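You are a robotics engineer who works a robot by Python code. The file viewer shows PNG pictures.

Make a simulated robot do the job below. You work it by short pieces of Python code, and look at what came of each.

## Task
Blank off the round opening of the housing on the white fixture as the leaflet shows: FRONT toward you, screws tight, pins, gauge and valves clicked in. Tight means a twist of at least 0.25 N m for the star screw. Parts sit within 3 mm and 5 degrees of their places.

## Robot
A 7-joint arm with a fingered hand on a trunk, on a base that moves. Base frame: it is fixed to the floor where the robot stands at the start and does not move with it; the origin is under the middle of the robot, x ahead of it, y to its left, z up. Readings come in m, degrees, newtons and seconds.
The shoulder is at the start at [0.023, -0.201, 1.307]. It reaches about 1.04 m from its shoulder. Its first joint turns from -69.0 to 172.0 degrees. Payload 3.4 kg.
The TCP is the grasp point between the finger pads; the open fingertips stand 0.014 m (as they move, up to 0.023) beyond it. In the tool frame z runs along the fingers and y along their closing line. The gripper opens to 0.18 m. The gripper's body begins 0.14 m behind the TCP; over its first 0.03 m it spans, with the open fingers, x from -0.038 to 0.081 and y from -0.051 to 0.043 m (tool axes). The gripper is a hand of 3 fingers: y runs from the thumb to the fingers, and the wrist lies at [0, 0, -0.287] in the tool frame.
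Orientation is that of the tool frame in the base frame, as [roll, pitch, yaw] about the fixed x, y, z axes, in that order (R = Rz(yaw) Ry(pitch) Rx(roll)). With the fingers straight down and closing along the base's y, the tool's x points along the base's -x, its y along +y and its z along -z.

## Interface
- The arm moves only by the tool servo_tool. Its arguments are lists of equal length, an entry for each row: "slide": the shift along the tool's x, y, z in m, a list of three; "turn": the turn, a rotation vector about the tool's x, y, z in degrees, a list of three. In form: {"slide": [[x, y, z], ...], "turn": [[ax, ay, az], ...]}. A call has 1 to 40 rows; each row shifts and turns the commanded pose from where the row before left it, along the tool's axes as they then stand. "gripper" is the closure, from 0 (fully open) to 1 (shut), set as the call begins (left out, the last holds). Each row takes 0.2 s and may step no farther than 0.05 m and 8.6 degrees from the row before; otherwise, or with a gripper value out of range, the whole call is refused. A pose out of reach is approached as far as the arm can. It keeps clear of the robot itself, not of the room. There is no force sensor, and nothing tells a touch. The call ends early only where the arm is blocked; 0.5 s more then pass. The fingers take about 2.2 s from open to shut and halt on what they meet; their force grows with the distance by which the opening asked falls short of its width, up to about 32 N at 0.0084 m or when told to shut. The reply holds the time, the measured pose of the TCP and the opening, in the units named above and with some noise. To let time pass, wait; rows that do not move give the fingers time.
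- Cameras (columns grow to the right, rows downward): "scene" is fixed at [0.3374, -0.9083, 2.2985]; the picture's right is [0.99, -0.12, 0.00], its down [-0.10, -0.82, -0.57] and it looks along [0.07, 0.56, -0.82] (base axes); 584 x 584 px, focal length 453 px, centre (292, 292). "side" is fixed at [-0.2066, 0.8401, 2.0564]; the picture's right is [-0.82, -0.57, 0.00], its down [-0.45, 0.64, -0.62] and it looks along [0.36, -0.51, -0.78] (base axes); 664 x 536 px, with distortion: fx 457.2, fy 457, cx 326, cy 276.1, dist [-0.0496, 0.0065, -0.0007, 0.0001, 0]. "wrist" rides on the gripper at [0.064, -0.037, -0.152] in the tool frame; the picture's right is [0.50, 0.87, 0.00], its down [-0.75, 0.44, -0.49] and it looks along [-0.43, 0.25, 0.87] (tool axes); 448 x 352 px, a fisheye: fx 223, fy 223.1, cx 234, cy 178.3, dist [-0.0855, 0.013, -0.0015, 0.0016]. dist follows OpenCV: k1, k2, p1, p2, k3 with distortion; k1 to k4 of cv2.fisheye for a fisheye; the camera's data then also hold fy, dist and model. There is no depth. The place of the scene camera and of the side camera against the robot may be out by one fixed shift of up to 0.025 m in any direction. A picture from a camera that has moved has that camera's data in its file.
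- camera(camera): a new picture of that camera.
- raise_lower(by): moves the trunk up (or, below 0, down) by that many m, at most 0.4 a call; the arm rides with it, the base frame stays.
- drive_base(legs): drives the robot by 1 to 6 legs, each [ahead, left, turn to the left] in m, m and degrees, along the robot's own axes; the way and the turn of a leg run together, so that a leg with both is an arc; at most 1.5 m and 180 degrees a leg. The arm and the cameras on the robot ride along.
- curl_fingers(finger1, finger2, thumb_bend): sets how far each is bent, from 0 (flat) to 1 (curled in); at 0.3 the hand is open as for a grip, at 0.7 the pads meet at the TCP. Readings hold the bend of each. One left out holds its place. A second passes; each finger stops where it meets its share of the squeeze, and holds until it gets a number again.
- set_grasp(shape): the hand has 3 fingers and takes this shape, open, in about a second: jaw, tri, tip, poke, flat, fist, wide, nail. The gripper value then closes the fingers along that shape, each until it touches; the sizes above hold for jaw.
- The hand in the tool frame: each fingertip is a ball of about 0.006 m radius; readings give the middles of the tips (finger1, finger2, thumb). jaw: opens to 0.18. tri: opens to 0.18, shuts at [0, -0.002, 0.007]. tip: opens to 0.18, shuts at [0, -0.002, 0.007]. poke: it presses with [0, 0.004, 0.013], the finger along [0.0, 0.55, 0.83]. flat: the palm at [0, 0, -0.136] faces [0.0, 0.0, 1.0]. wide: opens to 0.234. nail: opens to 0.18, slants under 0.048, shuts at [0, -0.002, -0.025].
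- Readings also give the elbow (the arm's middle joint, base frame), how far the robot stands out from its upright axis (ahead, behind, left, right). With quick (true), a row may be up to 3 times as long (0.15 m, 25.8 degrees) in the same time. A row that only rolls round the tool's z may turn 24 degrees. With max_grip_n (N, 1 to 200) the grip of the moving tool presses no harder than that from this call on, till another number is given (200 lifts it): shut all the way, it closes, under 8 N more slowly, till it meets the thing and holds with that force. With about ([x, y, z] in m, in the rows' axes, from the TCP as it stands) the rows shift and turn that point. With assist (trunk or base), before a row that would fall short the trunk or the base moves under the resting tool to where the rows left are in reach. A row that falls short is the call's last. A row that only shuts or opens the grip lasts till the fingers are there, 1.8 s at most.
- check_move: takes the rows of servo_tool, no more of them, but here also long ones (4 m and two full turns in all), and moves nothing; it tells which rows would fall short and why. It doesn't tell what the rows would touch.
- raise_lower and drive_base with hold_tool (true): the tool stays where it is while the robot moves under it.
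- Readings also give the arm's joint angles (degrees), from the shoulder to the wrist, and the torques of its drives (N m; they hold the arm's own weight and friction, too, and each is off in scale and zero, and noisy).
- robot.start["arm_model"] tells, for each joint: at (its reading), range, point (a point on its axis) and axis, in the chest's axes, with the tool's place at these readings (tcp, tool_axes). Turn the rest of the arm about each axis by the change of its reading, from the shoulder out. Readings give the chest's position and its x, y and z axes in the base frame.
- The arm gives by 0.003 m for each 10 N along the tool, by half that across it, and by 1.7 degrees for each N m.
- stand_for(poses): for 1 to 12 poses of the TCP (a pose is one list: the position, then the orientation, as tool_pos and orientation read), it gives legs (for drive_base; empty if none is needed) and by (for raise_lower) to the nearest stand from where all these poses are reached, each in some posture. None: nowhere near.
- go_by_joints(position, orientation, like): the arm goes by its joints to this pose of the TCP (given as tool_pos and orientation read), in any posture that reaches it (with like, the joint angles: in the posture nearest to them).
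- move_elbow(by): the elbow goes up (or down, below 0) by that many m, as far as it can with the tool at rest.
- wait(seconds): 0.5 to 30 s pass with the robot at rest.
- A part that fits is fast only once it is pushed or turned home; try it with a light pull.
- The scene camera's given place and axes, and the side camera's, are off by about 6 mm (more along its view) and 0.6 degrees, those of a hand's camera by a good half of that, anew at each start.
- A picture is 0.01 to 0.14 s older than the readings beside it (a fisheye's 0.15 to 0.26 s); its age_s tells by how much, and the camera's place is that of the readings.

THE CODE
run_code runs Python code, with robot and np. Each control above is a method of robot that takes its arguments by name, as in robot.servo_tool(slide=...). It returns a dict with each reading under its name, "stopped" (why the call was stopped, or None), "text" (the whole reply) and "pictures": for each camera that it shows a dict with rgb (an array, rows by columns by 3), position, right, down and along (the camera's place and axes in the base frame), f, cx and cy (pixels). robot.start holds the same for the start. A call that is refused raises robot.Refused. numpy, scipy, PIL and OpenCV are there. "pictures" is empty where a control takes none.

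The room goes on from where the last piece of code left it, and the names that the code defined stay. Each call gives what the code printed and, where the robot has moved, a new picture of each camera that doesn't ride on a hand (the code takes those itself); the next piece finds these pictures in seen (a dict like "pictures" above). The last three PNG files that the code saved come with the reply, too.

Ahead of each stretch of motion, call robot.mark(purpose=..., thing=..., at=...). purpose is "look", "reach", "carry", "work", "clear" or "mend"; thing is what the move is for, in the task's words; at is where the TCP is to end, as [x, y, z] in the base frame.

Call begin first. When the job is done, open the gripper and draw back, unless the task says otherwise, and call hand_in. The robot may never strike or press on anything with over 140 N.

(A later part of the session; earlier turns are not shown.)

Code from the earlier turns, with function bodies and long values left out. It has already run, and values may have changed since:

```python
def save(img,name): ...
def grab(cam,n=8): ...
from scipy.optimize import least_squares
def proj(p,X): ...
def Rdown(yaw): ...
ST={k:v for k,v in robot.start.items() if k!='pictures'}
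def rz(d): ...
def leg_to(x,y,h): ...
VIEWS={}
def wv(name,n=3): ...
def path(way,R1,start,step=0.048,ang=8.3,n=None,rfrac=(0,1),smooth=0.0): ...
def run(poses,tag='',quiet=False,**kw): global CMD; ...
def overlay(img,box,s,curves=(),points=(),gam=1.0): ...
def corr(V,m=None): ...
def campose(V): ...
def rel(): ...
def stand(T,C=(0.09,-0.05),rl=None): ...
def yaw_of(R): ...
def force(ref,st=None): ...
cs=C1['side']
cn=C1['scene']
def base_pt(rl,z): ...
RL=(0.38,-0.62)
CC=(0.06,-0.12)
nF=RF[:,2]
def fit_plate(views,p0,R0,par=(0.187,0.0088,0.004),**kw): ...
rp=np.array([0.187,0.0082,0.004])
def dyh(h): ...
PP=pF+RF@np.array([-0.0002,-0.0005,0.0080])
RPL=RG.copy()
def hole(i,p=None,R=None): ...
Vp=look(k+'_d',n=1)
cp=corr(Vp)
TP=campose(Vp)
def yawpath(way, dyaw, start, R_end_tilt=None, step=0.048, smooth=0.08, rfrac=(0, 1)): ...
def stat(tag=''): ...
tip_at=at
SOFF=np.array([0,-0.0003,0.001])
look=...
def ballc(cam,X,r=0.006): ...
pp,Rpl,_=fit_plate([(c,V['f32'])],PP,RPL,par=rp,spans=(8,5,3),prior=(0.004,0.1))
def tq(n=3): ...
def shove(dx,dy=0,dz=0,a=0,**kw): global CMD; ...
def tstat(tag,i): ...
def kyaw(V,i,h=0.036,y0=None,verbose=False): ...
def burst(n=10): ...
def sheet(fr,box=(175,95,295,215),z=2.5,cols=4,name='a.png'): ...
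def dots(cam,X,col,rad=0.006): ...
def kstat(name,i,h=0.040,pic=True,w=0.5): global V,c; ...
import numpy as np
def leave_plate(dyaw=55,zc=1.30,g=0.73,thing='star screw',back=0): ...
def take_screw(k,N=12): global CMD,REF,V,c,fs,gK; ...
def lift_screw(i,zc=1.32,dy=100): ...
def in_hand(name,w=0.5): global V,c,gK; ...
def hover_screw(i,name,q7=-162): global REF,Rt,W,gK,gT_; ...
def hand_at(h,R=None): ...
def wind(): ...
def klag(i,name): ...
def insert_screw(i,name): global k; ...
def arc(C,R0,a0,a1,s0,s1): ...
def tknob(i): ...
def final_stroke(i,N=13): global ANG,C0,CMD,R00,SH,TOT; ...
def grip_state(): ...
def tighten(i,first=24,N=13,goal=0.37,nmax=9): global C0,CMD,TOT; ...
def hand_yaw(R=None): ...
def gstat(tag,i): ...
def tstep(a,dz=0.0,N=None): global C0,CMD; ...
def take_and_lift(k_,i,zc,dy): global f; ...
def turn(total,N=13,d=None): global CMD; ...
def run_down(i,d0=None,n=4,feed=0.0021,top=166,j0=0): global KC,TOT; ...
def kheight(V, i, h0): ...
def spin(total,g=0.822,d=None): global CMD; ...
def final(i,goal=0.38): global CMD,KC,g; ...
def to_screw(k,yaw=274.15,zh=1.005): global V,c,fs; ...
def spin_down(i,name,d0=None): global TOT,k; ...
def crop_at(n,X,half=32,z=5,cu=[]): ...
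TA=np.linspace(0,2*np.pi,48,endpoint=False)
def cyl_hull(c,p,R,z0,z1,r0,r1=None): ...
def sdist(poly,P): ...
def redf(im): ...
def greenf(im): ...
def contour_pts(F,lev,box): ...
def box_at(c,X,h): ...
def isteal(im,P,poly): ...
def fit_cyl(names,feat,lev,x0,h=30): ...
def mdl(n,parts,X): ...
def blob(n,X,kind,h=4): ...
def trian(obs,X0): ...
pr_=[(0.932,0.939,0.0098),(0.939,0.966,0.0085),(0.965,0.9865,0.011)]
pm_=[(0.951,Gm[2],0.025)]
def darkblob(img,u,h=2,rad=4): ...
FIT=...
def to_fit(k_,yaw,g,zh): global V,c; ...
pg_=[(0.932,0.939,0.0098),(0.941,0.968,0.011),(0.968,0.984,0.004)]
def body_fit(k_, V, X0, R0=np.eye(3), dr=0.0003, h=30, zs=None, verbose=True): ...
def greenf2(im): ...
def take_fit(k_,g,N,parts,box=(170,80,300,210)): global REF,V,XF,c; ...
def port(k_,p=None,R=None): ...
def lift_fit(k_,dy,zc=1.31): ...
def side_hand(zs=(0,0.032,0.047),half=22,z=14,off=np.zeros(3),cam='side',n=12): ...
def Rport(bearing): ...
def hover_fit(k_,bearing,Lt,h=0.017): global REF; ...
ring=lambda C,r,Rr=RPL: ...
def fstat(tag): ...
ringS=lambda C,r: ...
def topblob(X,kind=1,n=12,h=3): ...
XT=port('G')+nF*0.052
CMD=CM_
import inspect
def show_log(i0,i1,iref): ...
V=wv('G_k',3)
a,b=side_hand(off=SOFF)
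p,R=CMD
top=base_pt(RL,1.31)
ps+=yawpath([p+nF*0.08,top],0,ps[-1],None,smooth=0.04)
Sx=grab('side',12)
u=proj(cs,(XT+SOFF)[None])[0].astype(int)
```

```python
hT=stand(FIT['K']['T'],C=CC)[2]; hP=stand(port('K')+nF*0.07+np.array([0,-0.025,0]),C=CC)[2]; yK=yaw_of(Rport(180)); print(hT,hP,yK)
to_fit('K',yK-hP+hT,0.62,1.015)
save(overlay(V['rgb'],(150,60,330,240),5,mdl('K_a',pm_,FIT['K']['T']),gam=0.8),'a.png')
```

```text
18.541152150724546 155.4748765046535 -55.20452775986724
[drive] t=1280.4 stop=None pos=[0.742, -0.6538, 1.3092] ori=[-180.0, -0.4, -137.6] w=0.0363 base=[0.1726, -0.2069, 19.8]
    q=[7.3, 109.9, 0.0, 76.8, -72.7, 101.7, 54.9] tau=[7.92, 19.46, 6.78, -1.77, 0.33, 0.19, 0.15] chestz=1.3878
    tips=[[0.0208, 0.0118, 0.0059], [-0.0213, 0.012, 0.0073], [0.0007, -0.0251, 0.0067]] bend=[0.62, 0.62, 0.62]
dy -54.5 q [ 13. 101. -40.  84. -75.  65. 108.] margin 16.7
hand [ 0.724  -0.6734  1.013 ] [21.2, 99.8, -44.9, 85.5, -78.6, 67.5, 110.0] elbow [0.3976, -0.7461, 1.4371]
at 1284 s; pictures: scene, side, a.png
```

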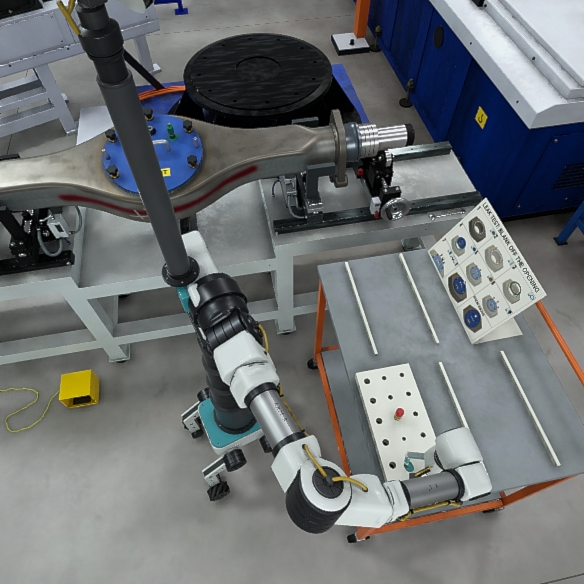

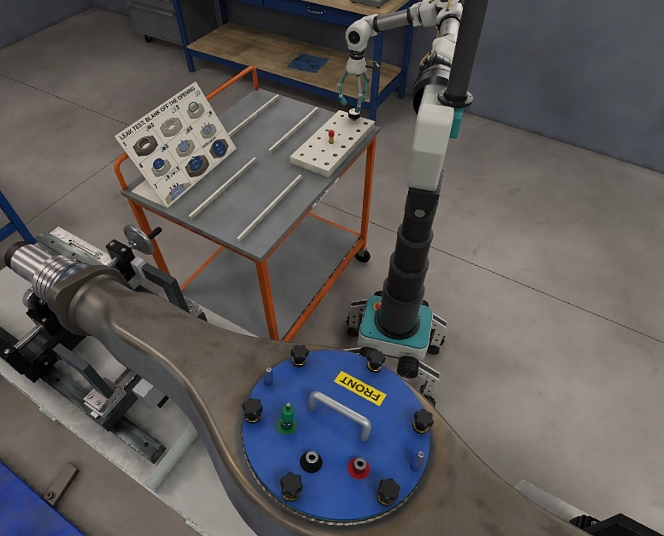

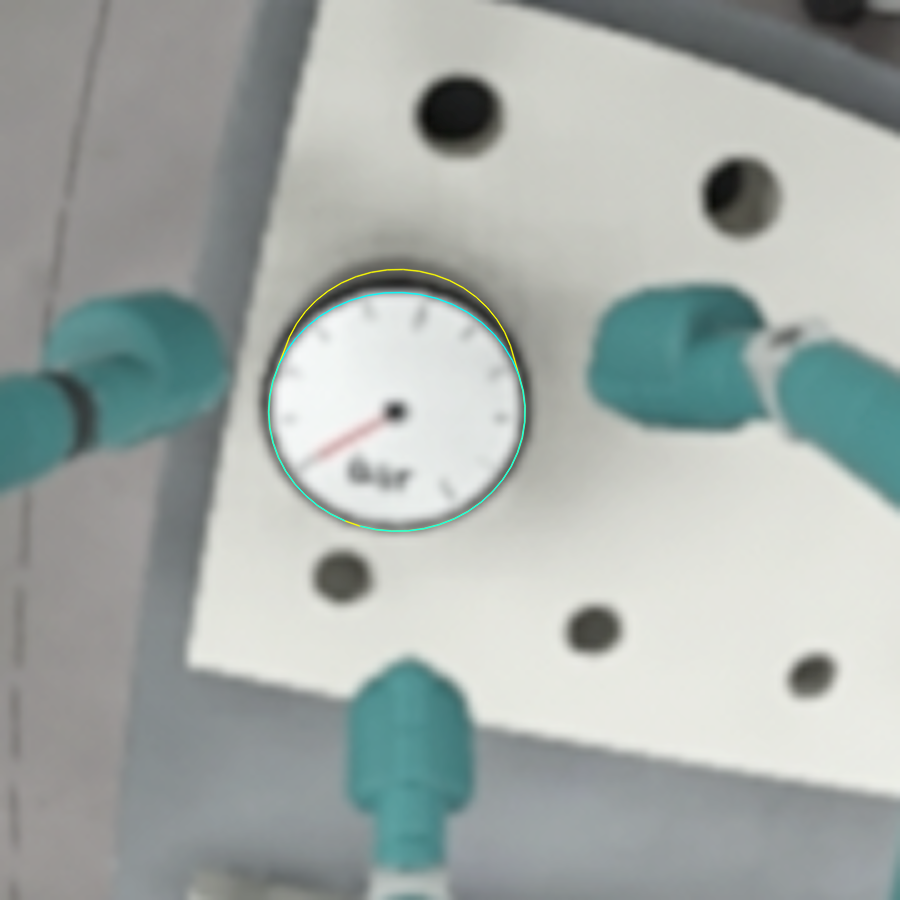

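```python
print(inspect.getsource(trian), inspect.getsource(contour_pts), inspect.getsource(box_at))
print(V['f32'].max(), V['f32'].dtype)
def dial_fit(name,X0,R0=np.eye(3),r0=0.0245,free_z=False,verbose=True):
    # fit the dial's bright disc (inner edge of the dark rim) ; X0: centre of the face
    Vv=VIEWS[name]; cc=corr(Vv); L=Vv['f32'].mean(2); from scipy.ndimage import map_coordinates
    ang=np.radians(np.arange(0,360,6)); rs=np.arange(0.019,0.0301,0.0001); pts=[]
    for a in ang:
        P=X0+np.outer(rs,R0@np.array([np.cos(a),np.sin(a),0])); u=proj(cc,P); pr=map_coordinates(L,[u[:,1],u[:,0]],order=3)
        g=np.gradient(pr); j=g.argmin()
        if 3<j<len(rs)-4 and pr[:max(j-15,1)].max()>0.75*np.percentile(L,99): pts.append(u[j])
    pts=np.array(pts)
    def res(x):
        X=X0+R0@np.array([x[0],x[1],0]); poly=proj(cc,X+x[2]*np.c_[np.cos(TA),np.sin(TA),0*TA]@R0.T); return sdist(poly,pts)/0.3
    s=least_squares(res,[0,0,r0],loss='soft_l1',x_scale=0.001)
    if verbose: print(name,'dial d',(s.x*1e3).round(2),'n',len(pts),'med px',round(float(np.median(np.abs(s.fun))*0.3),2))
    return X0+R0@np.array([s.x[0],s.x[1],0]),s.x[2]
XK=np.r_[FIT['K']['T'][:2],0.971]
XK,rk=dial_fit('K_a',XK); XK,rk=dial_fit('K_a',XK); print(XK,rk)
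XK2,rk2=dial_fit('G_a',XK); XK2,rk2=dial_fit('G_a',XK2); print(XK2,rk2)
```

```text
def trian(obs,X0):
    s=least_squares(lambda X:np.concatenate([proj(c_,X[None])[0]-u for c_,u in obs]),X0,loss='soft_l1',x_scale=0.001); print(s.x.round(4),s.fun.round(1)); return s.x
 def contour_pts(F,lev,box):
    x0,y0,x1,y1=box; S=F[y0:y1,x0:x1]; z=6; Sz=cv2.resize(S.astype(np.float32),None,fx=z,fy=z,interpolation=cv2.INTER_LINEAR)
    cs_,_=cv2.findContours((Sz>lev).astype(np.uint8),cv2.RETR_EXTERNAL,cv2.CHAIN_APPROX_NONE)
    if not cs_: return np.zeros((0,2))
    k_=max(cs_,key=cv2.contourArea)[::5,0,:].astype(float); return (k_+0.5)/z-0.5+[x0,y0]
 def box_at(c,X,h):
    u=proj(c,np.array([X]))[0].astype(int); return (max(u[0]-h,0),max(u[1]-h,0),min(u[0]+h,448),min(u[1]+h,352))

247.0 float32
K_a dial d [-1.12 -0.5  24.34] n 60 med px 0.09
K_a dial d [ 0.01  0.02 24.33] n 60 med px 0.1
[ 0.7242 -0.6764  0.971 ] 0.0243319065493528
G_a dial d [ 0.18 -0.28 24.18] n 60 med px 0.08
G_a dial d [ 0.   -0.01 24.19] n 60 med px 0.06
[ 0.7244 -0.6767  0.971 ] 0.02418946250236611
at 1284 s; pictures: none, as the robot has not moved
```

```python
for n_,fn in (('G_a','a.png'),('K_a','b.png')):
    cc=corr(VIEWS[n_]); b=box_at(cc,XK-[0,0,0.008],36)
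    save(overlay(VIEWS[n_]['rgb'],b,11,mdl(n_,[(0.951,0.971,0.026)],XK)+mdl(n_,[(0.955,0.971,0.026)],XK),gam=0.7),fn)
```

```text
at 1284 s; pictures: a.png, b.png
```

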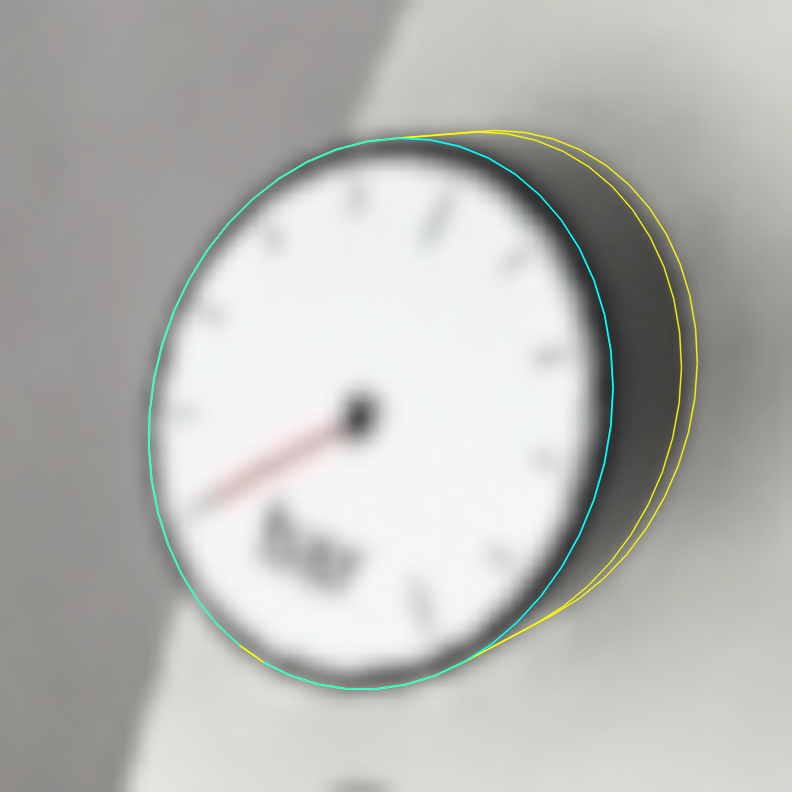

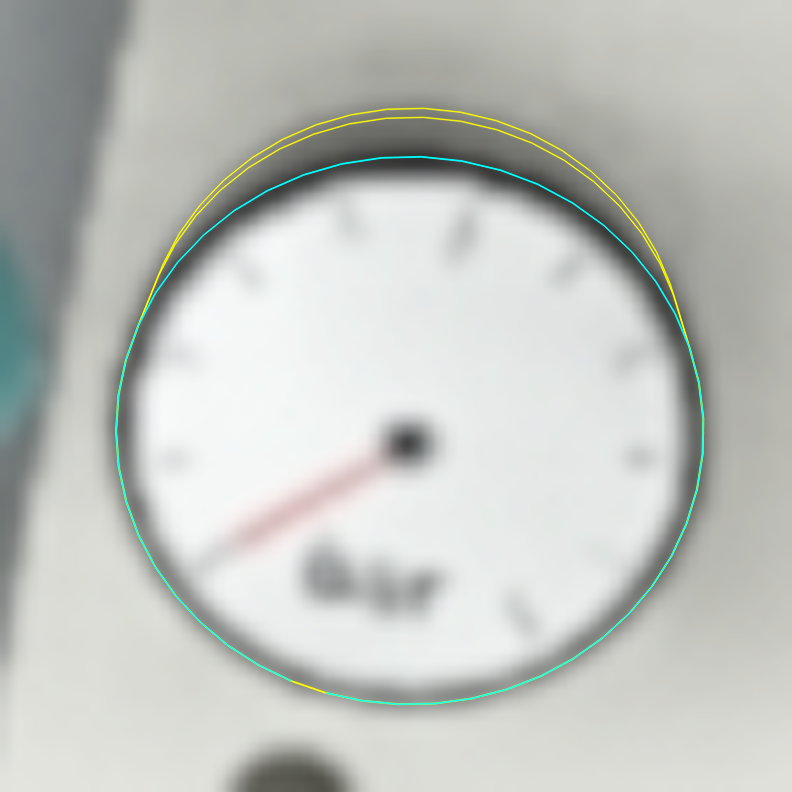

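```python
FIT['K']['T']=np.r_[XK[:2],0.9685]; pm_=[(0.951,0.971,0.026)]
tgt=FIT['K']['T']; R=Rdown(yaw_of(CMD[1]))
run(path([tgt+[0,0,0.022],tgt],R,CMD,step=0.022),'round',quiet=True); REF=dict(ST)
V=look('K_b'); c=corr(V); XK,rk=dial_fit('K_b',XK); XK,rk=dial_fit('K_b',XK); p,R=CMD; d=np.r_[XK[:2],tgt[2]]-p; print('offset',(d*1e3).round(1)); d[2]=np.clip(d[2],-0.002,0.002)*0.5
if np.linalg.norm(d[:2])<0.0035:
    run([(p+d,R)]*5,'close',quiet=True,gripper=0.745,max_grip_n=14); tp=np.array(ST['fingertips']); print(ST['grip_width'],np.hypot(*tp[:,:2].T).round(4),force(REF))
    V=look('K_c'); c=corr(V); print(ST['grip_width'],ST['fingertips'],force(REF),CMD[0].round(4))
    XKc,_=dial_fit('K_c',XK); print('in hand',((XKc-CMD[0])@CMD[1]*1e3).round(1))
    save(overlay(V['rgb'],(150,60,330,240),5,mdl('K_c',pm_,XK),gam=0.8),'a.png')
```

```text
K_b dial d [ 1.7   1.44 24.42] n 60 med px 0.09
K_b dial d [-0.02  0.   24.43] n 60 med px 0.1
offset [ 0.3  0.8 -0.9]
0.0501 [0.0308 0.0299 0.0302] [-0.19 -0.34 -1.25 -0.05 -0.03 -0.06]
0.0504 [[0.0259, 0.0166, 0.0067], [-0.0257, 0.0152, 0.0061], [0.0, -0.0302, 0.0054]] [ 0.16 -0.35 -1.61  0.01 -0.02 -0.03] [ 0.726  -0.6761  0.9685]
K_c dial d [-0.01 -1.13 24.41] n 60 med px 0.11
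in hand [ 0.1 -0.  -2.5]
at 1287 s; pictures: scene, side, a.png
```

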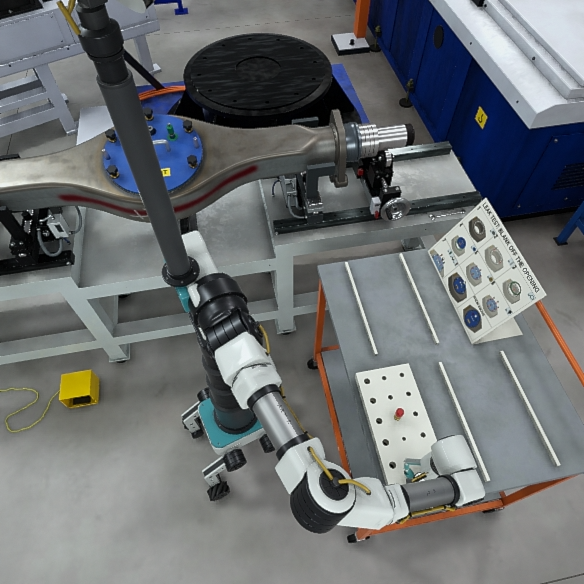

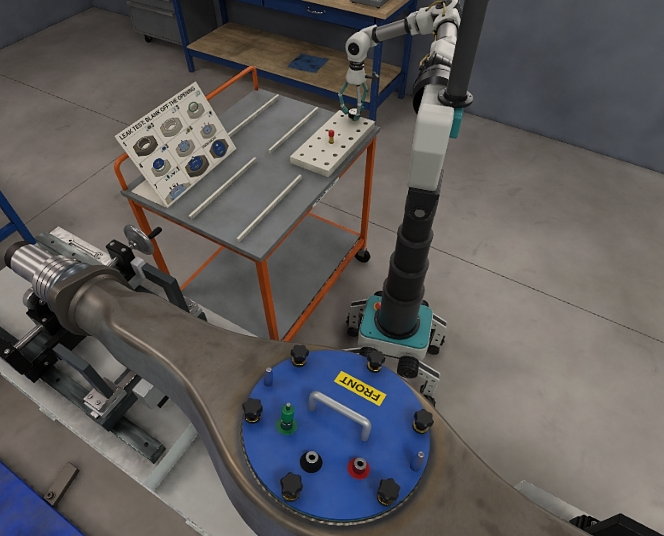

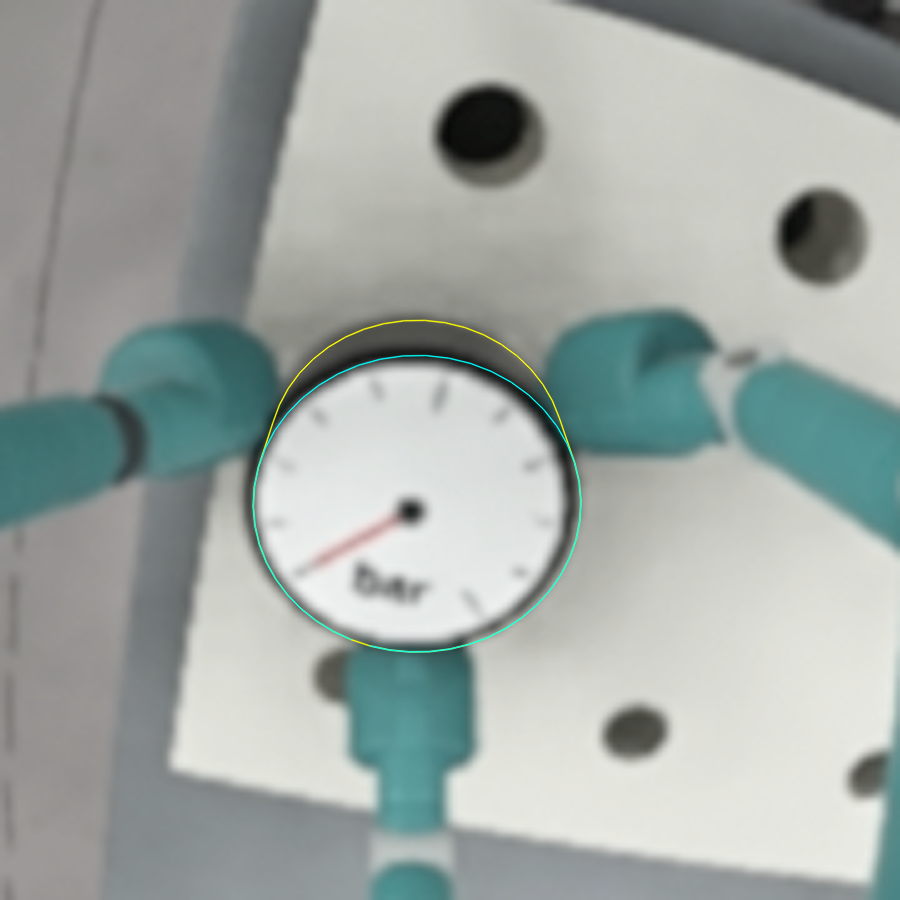

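```python
lift_fit('K',0)
V=wv('K_d',3); c=corr(V); p,R=campose(V)
XKd,rk=dial_fit('K_d',p+R@np.array([0,0,-0.0025]),R0=R@np.diag([1,-1,-1])); print('in hand',((XKd-p)@R*1e3).round(1),rk)
save(overlay(V['rgb'],(150,60,330,240),5,[],gam=0.8),'a.png')
```

```text
11 [0.7386, -0.6605, 1.3113] [9.8, 110.7, -3.2, 76.3, -71.9, 101.1, 107.9] 0.0505 [0.0308 0.0299 0.0302]
K_d dial d [-0.01 -0.04 24.38] n 60 med px 0.09
in hand [-0.   0.  -2.5] 0.024378366037938054
at 1290 s; pictures: scene, side, a.png
```

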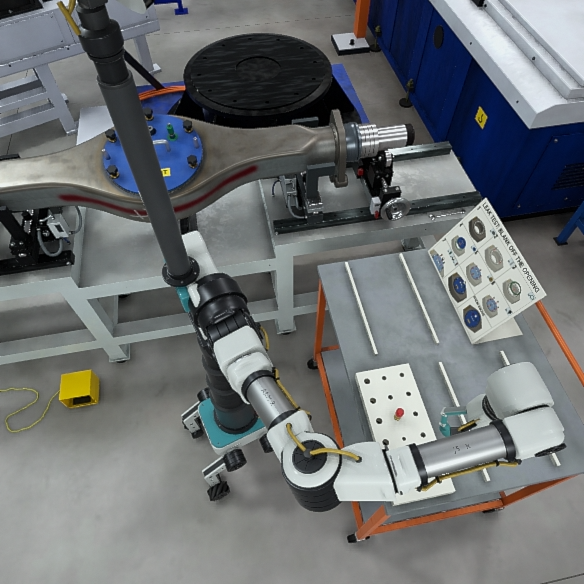

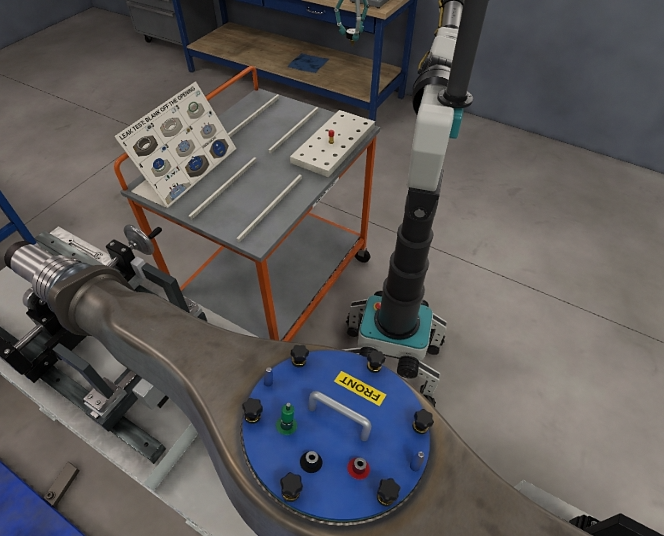

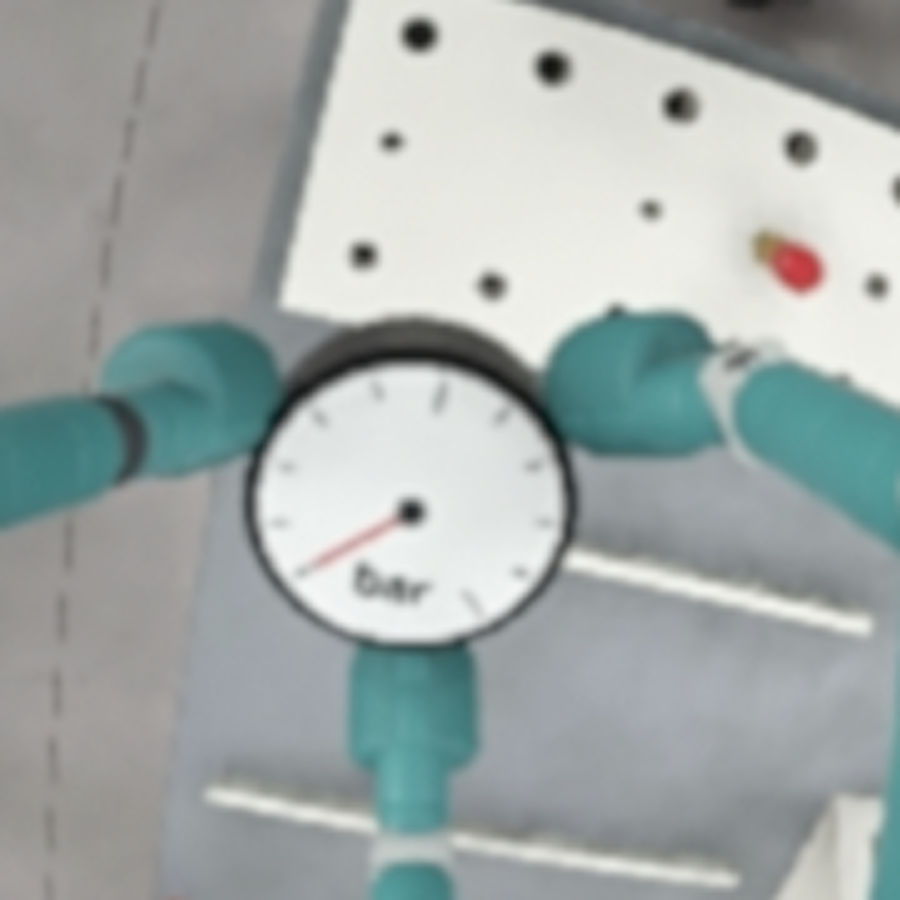

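```python
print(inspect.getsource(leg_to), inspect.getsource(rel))
Lt=0.0515; H=port('K')+nF*(Lt+0.017); GV=port('G')+nF*0.052; print(H,GV,port('K'))
def drive_path(T,n=400):
    lg=leg_to(*stand(T,C=CC)); x,y,h=ST['robot x, y, heading']; rl=rel(); out=[]; P=np.array([x,y]); P0=P.copy(); out2=[]
    for i in range(n):
        hh=h+lg[2]*(i+0.5)/n; P=P+(rz(hh)@np.r_[lg[0]/n,lg[1]/n,0])[:2]; out.append(P+(rz(h+lg[2]*(i+1)/n)@np.r_[rl,0])[:2])
    return lg,np.array(out)
lg,Pt=drive_path(H+np.array([0,-0.025,0])); print(lg,Pt[-1]); dd=np.linalg.norm(Pt-GV[:2],axis=1); print(dd.min(),Pt[dd.argmin()])
```

```text
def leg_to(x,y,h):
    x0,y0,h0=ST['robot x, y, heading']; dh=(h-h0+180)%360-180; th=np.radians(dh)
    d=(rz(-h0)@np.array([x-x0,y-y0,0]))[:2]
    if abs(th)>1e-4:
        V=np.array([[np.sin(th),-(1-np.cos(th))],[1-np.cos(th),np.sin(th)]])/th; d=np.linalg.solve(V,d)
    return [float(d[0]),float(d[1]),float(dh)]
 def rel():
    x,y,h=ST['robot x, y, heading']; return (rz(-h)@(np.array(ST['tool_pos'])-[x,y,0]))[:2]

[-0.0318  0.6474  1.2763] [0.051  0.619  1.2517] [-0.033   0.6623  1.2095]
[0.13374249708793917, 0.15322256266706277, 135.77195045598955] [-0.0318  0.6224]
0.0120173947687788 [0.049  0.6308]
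at 1290 s; pictures: none, as the robot has not moved
```

```python
p,R=CMD; run([(p+[0,0,0.035],R)],'lift',quiet=True)
hover_fit('K',180,Lt)
W=port('K',pp,Rpl); Rt=Rport(180); p,R=TP
XKd,rk=dial_fit('K_e',p+R@np.array([0,0,-0.0025]),R0=R@np.diag([1,-1,-1])); print('in hand',((XKd-p)@R*1e3).round(1),rk)
gT_=np.array([0,0,Lt]); stat('hover')
cu=[(proj(cp,port(k_,pp,Rpl)+np.c_[0.0095*np.cos(TA),0.0095*np.sin(TA),0*TA]@Rpl.T),(255,255,0)) for k_ in 'RKG']
save(overlay(Vp['rgb'],(90,40,400,280),3,cu,gam=0.8),'a.png')
a,b=side_hand(zs=(0,0.0365,Lt),half=30,z=12,off=SOFF); save(a,'b.png'); save(b,'c.png')
```

```text
[drive] t=1297.3 stop=None pos=[-0.0716, 0.6135, 1.3461] ori=[-179.9, -0.1, -53.1] w=0.0506 base=[0.0567, -0.1038, 159.2]
    q=[6.7, 114.1, -0.2, 72.7, -69.0, 103.0, 105.9] tau=[7.28, 18.96, 7.18, -1.86, 0.57, 0.01, 0.22] chestz=1.3864
    tips=[[0.0261, 0.0152, 0.0075], [-0.0249, 0.0145, 0.0073], [0.0, -0.0302, 0.0054]] bend=[0.6, 0.6, 0.59]
2 q [ 32. 112. -28.  86. -81.  89. 111.] margin 17.6
[32.0, 113.0, -27.2, 87.7, -80.9, 89.1, 111.6]
fit [-0.0261  0.5681  1.1701] [  0.09 -12.63  94.18] par [0.187  0.0082 0.004 ] n [55] med px 0.09 sd [0.31 0.31 0.19] [0.1  0.11 0.1 ] [0. 0. 0.]
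d plate [-0.2  0.7  0.9] [ 0.04  0.01 -0.  ]
K_e dial d [-0.67  0.56 24.39] n 60 med px 0.14
in hand [-0.7 -0.6 -2.5] 0.02439416706732081
hover F [0. 0. 0.] M [0. 0. 0.] tip meas [-0.4  0.5 17.4] cmd 17.1 w 0.0504 q7 111.6 tau7 0.2
at 1300 s; pictures: scene, side, a.png, b.png, c.png
```

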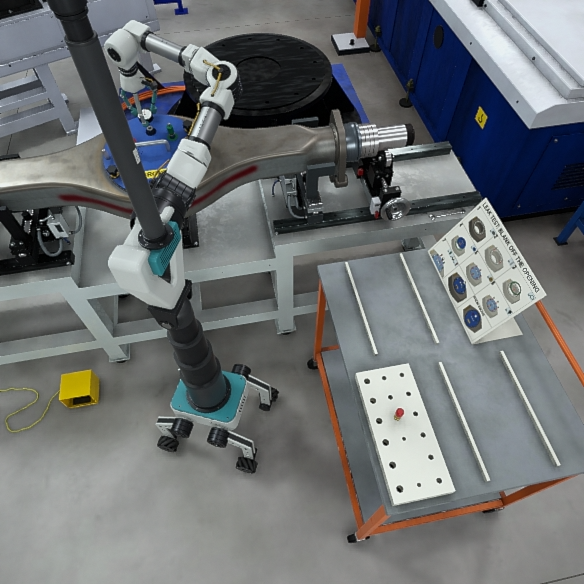

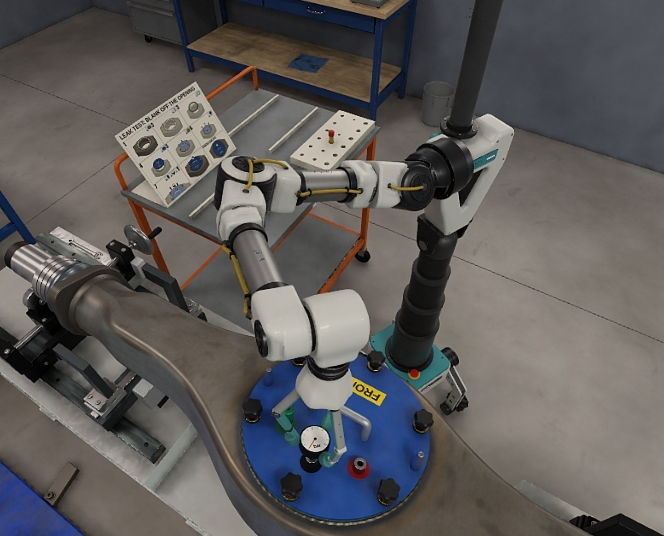

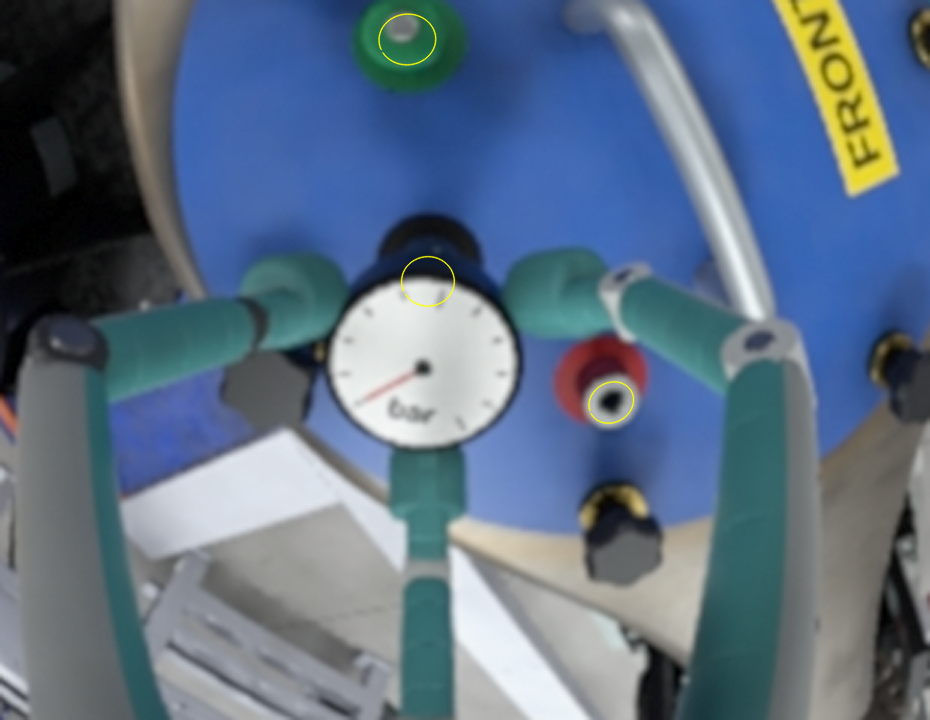

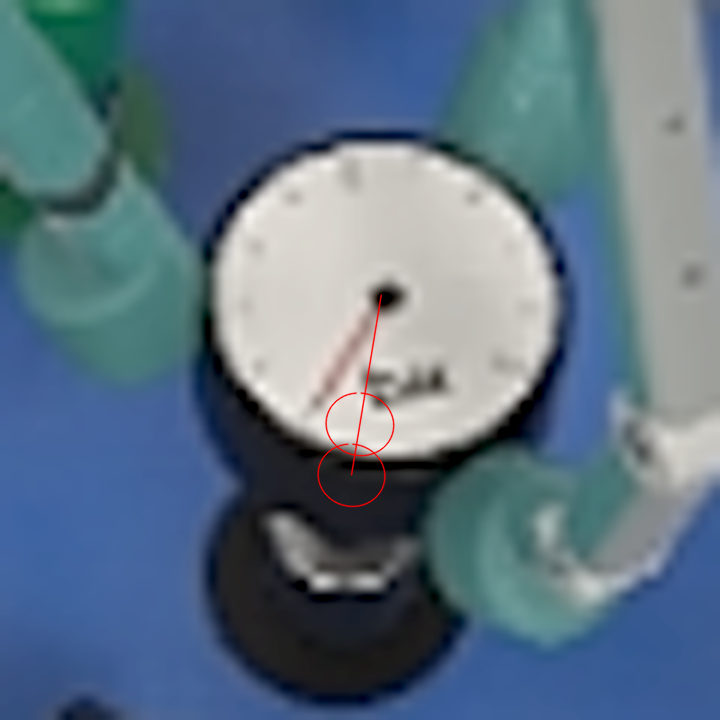

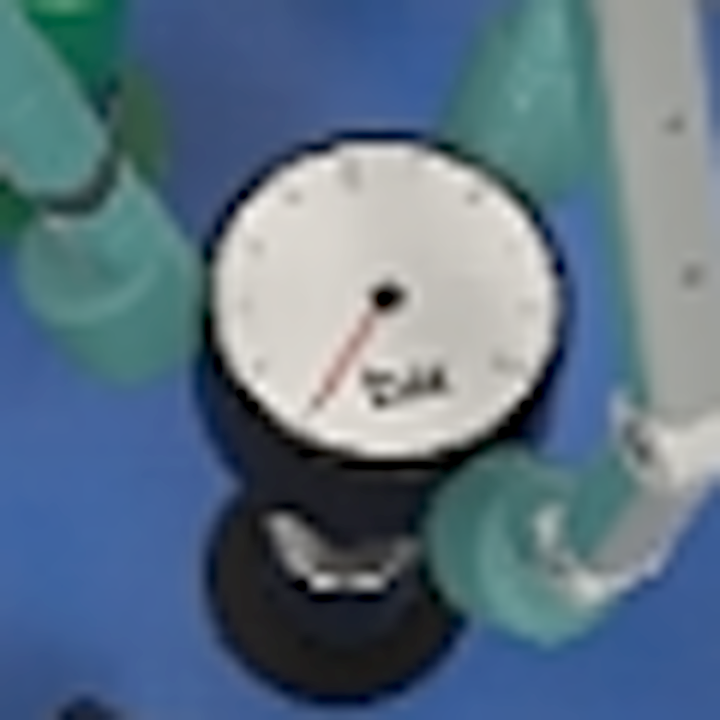

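```python
gT_=np.array([-0.0007,-0.0006,Lt])
run([tip_at(h) for h in (0.008,0.002,-0.002,-0.005)],'in',quiet=True); fstat('in')
V=wv('K_f',3); p,R=campose(V); XKd,rk=dial_fit('K_f',p+R@np.array([0,0,-0.0025]),R0=R@np.diag([1,-1,-1])); print('in hand',((XKd-p)@R*1e3).round(1),rk)
a,b=side_hand(zs=(0,0.0365,Lt),half=30,z=12,off=SOFF); save(b,'c.png')
```

```text
in F [ 0.7  0.5 -0.2] M [ 0.01  0.03 -0.03] tip meas [-2.2  1.7 -5. ] cmd -5.0 w 0.0469 q7 112.1 tau7 0.17
     r [28.1 26.6 29. ] z [5.8 5.8 7.4] t 1301.1
K_f dial d [ 0.69  1.57 24.23] n 60 med px 0.12
in hand [ 0.7 -1.6 -2.5] 0.024231749034842903
at 1301 s; pictures: scene, side, c.png
```

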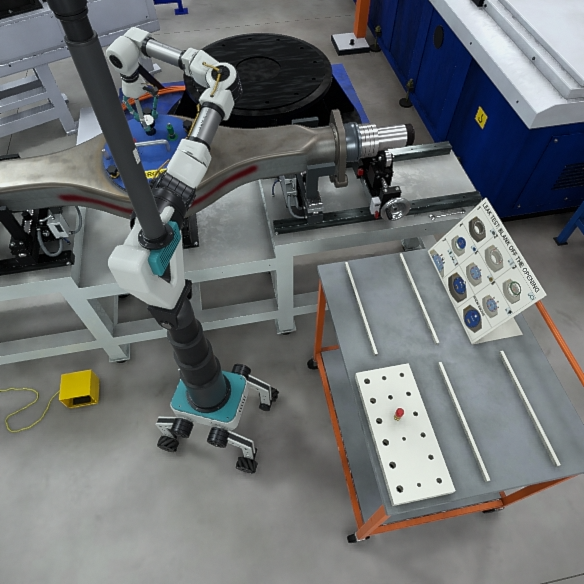

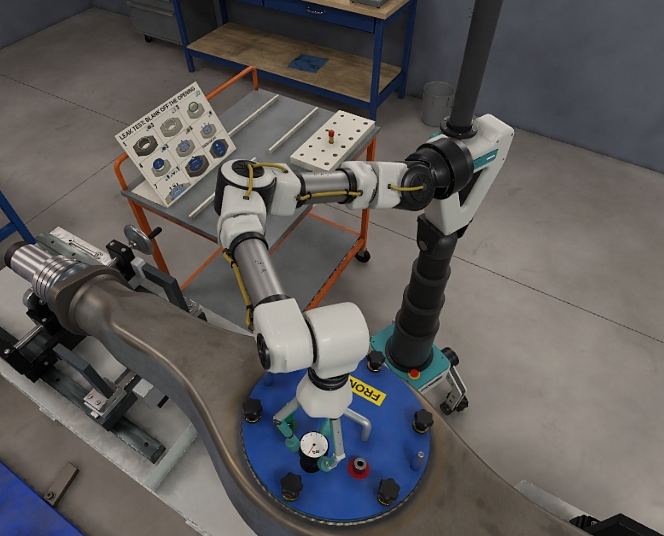

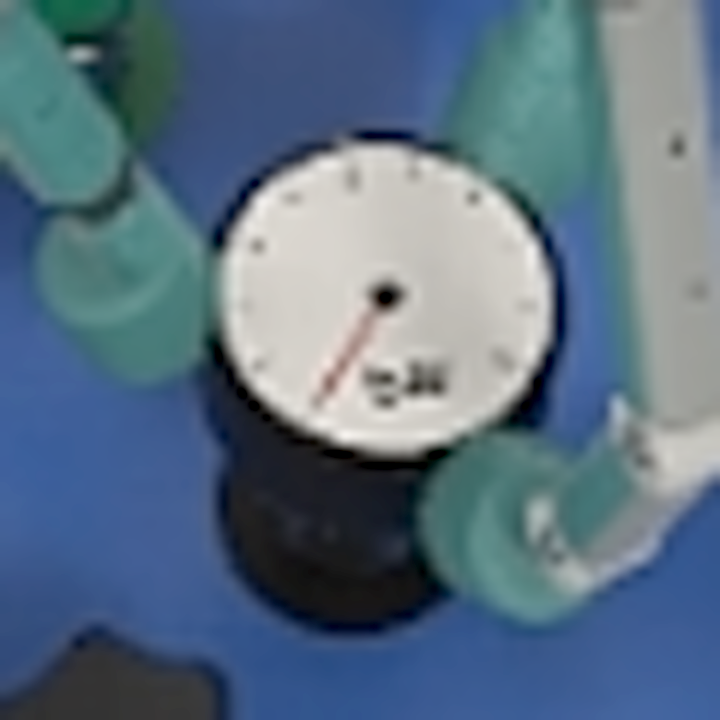

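```python
def dial_on_port(name=None,n=3):
    # height of the dial over the port's top, taking it to be on the port's axis
    global V
    name=name or 'tmp'; V=wv(name,n); cc=corr(V); p,R=campose(V)
    pp_,Rp_,_=fit_plate([(cc,V['f32'])],PP,RPL,par=rp,spans=(8,5,3),prior=(0.004,0.1)); Wk=port('K',pp_,Rp_)
    X,rk=dial_fit(name,Wk+nF*HK[0],R0=RPL,verbose=False); X,rk=dial_fit(name,X,R0=RPL,verbose=False)
    C=np.array(cc['position']); ray=(X-C)/np.linalg.norm(X-C)
    t=np.linalg.lstsq(np.c_[ray,-nF],Wk-C,rcond=None)[0]; miss=np.linalg.norm(C+ray*t[0]-Wk-nF*t[1])
    hr=((C+(X-C)*0.02439/rk)-Wk)@RPL
    Sx=grab('side',12); u=darkblob(Sx['f32'],proj(cs,(W+nF*t[1]+SOFF)[None])[0],h=3,rad=3); u0=proj(cs,(W+nF*0.039+SOFF)[None])[0]; J=proj(cs,(W+nF*0.040+SOFF)[None])[0]-u0
    print('dial h: wrist ray',round(t[1]*1e3,1),'miss',round(miss*1e3,1),'| by size',(hr*1e3).round(1),'| side',round(39+(u-u0)@J/(J@J),1),u.round(2),'| tool h',round((p-Wk)@nF*1e3,1),'lat',((p-Wk)@RPL*1e3).round(1)[:2])
    HK[0]=t[1]
HK=[0.049]
dial_on_port('K_g'); save(overlay(V['rgb'],(150,60,330,240),5,[],gam=0.8),'a.png')
print(robot.wait.__doc__)
```

```text
fit [-0.0267  0.5682  1.1697] [  0.1  -12.62  94.18] par [0.187  0.0082 0.004 ] n [53] med px 0.1 sd [0.32 0.34 0.2 ] [0.1  0.11 0.1 ] [0. 0. 0.]
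dial h: wrist ray 43.9 miss 0.7 | by size [-1.3 -0.7 46.6] | side 46.7 [313.64 444.34] | tool h 45.4 lat [-1.8  0.5]
None
at 1301 s; pictures: a.png
```

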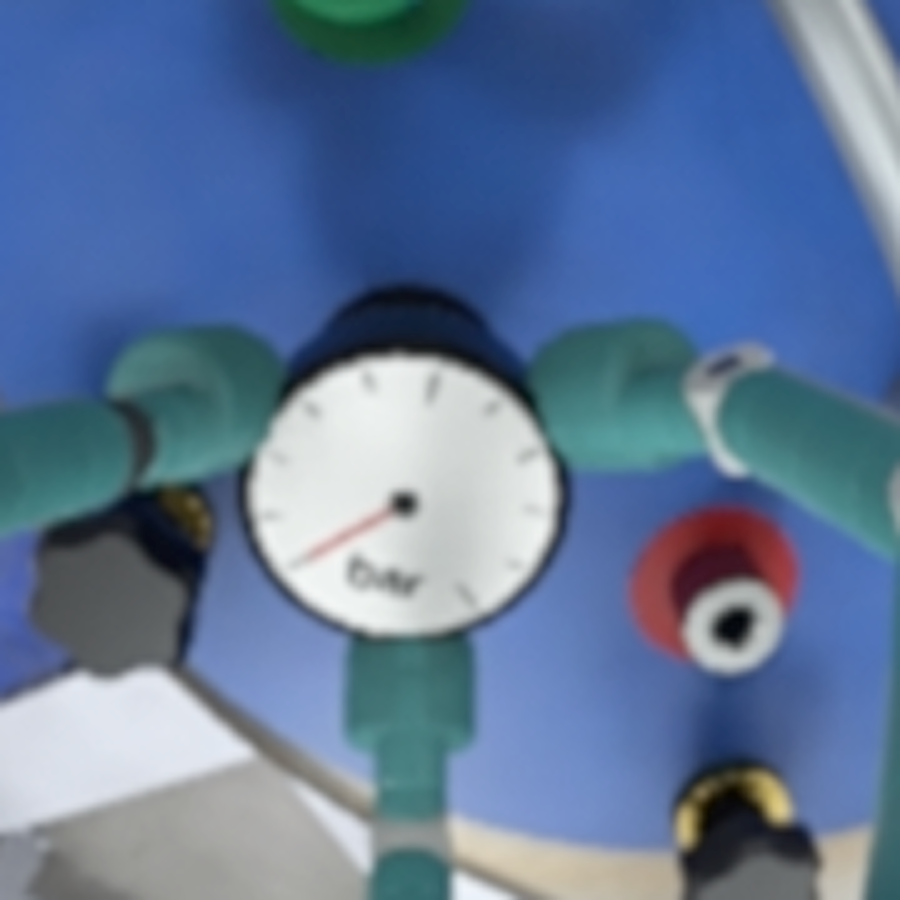

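```python
robot.mark(purpose='work',thing='gauge',at=list(map(float,tip_at(-0.014)[0])))
gT_=np.array([0,0,Lt])
run([tip_at(h) for h in (-0.006,-0.008,-0.010)],'press',quiet=True,gripper=0.775,max_grip_n=14); fstat('press')
dial_on_port('K_h'); save(overlay(V['rgb'],(150,60,330,240),5,[],gam=0.8),'a.png')
```

```text
press F [0.9 0.6 4.7] M [ 0.   -0.   -0.04] tip meas [-1.4  2.1 -7.4] cmd -10.0 w 0.045 q7 111.9 tau7 0.16
     r [27.5 25.  27.2] z [7.4 6.1 5.5] t 1302.0
fit [-0.0268  0.5686  1.171 ] [  0.1  -12.63  94.18] par [0.187  0.0082 0.004 ] n [53] med px 0.09 sd [0.32 0.34 0.19] [0.1  0.11 0.1 ] [0. 0. 0.]
dial h: wrist ray 37.8 miss 1.1 | by size [-2.  -1.2 42.5] | side 46.0 [313.83 444.59] | tool h 44.6 lat [-1.1  0.3]
at 1302 s; pictures: scene, side, a.png
```

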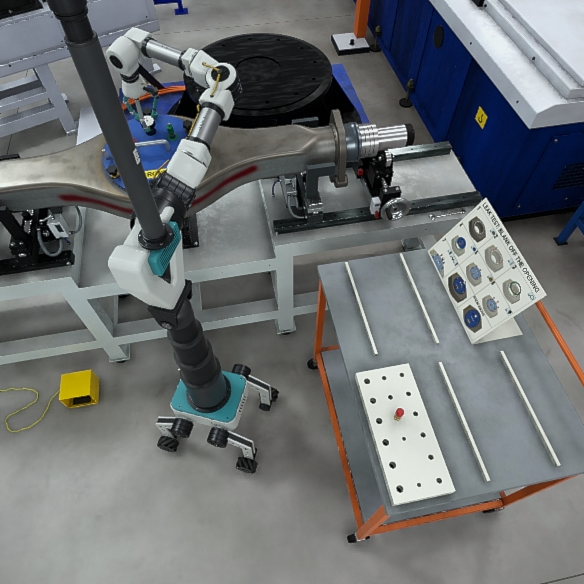

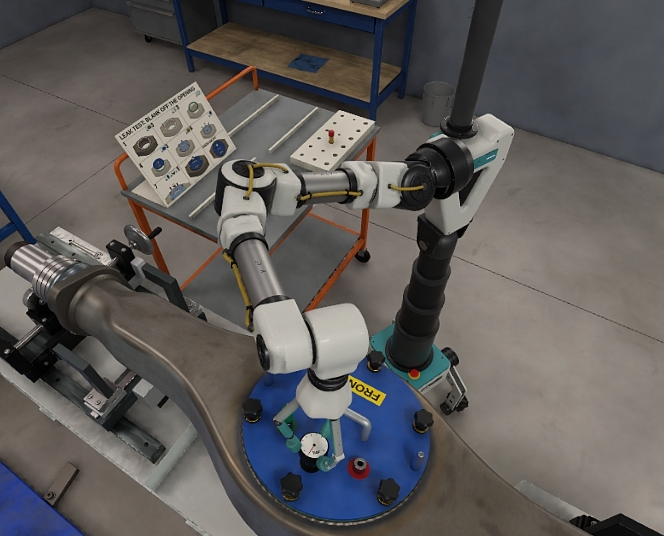

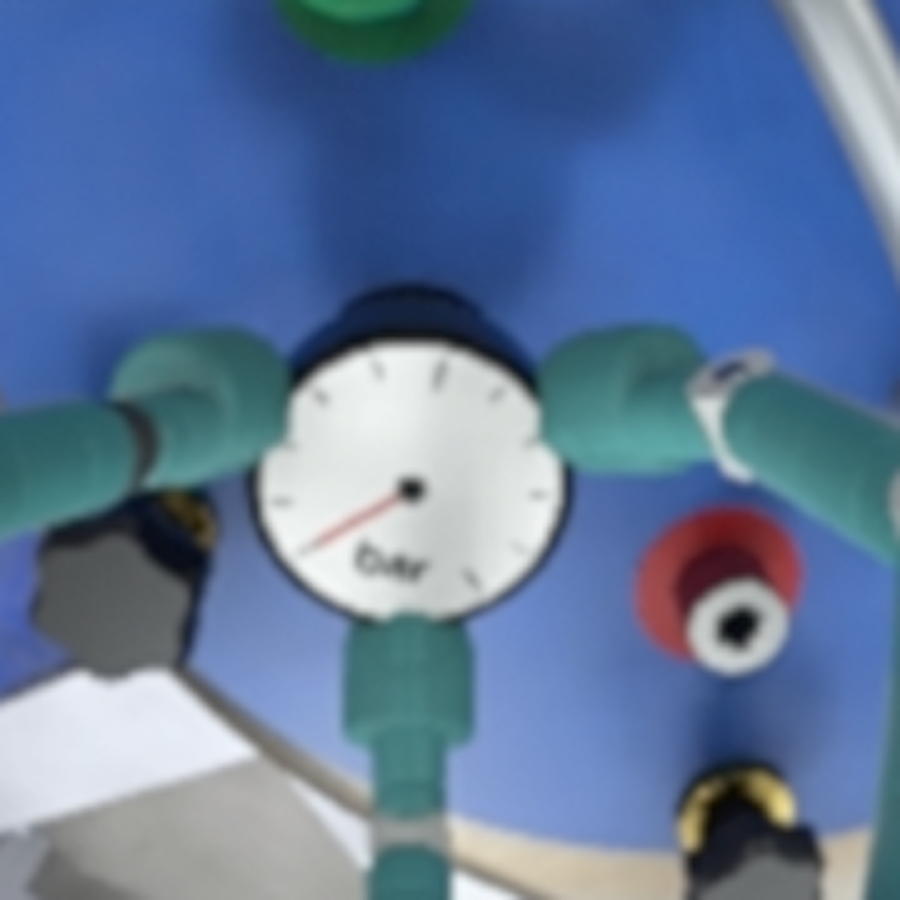

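```python
from scipy.ndimage import map_coordinates
def dial_edge(cc,img,X0,R0):
    L=img.min(2); ang=np.radians(np.arange(0,360,5)); rs=np.arange(0.018,0.0311,0.0001); pts=[]
    tl=img[...,1]-img[...,0]
    for a in ang:
        P=X0+np.outer(rs,R0@np.array([np.cos(a),np.sin(a),0])); u=proj(cc,P); pr=map_coordinates(L,[u[:,1],u[:,0]],order=3); tt=map_coordinates(tl,[u[:,1],u[:,0]],order=1)
        g=np.gradient(pr); j=g.argmin()
        if 3<j<len(rs)-4 and pr[:max(j-15,1)].max()>150 and tt[j:j+25].max()<18: pts.append(u[j])
    return np.array(pts)
def dial_joint(name,verbose=True):
    global V,SK
    V=wv(name,4); cc=corr(V); p,R=campose(V)
    import io,contextlib
    with contextlib.redirect_stdout(io.StringIO()): pp_,Rp_,_=fit_plate([(cc,V['f32'])],PP,RPL,par=rp,spans=(8,5,3),prior=(0.004,0.1))
    Wk=port('K',pp_,Rp_); SK=grab('side',16); x=np.array([-0.001,-0.001,HK[0],0.02435,0.02435]); W0=port('K')+SOFF
    for it in range(3):
        P1=dial_edge(cc,V['f32'],Wk+RPL@x[:3],RPL); P2=dial_edge(cs,SK['f32'],W0+RPL@x[:3],RPL); C_=np.c_[np.cos(TA),np.sin(TA),0*TA]@RPL.T
        f1=lambda x:sdist(proj(cc,Wk+RPL@x[:3]+x[3]*C_),P1)/0.3; f2=lambda x:sdist(proj(cs,W0+RPL@x[:3]+x[4]*C_),P2)/0.3
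        s=least_squares(lambda x:np.r_[f1(x),f2(x),(x[3]-0.02439)/0.00005],x,loss='soft_l1',x_scale=0.001); x=s.x
    HK[0]=x[2]; print('dial rel. port',(x*1e3).round(2),'n',len(P1),len(P2),'med',np.median(np.abs(f1(x))).round(2),np.median(np.abs(f2(x))).round(2),'| tool',((p-Wk)@RPL*1e3).round(1))
    return x
HK=[0.043]; xk=dial_joint('K_h')
Sx=SK; cu=[(proj(cs,port(k_)+SOFF+np.c_[0.0105*np.cos(TA),0.0105*np.sin(TA),0*TA]@RPL.T),(255,255,0)) for k_ in 'RK']+[(proj(cs,port(k_)-nF*0.018+SOFF+np.c_[0.021*np.cos(TA),0.021*np.sin(TA),0*TA]@RPL.T),(255,255,0)) for k_ in 'RKG']
save(overlay(Sx['rgb'],(268,405,378,490),8,cu,gam=0.7),'b.png')
```

```text
dial rel. port [-1.83 -0.6  41.25 24.72 24.16] n 33 47 med 0.48 0.53 | tool [-1.1  0.3 44.6]
at 1302 s; pictures: b.png
```

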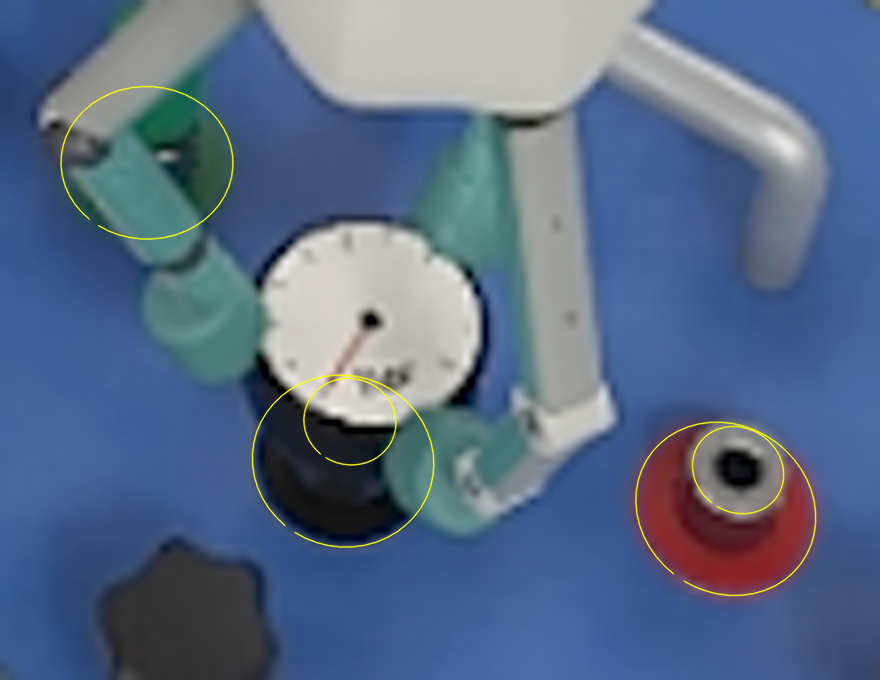

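```python
run([tip_at(h) for h in (-0.005,0.0,0.004,0.004,0.0,-0.004,-0.008)],'press',quiet=True,gripper=0.83,max_grip_n=14); fstat('press')
xk=dial_joint('K_i'); save(overlay(V['rgb'],(150,60,330,240),5,[],gam=0.8),'a.png')
```

```text
press F [ 0.6  1.2 19.3] M [-0.02 -0.03 -0.05] tip meas [-2.9  1.6  3.5] cmd -8.0 w 0.03 q7 111.4 tau7 0.15
     r [18.  18.8 18.4] z [6.6 6.3 5.8] t 1304.0
dial rel. port [-0.8  -0.45 40.28 24.48 24.22] n 13 21 med 0.42 0.55 | tool [-2.2  0.9 53.2]
at 1304 s; pictures: scene, side, a.png
```

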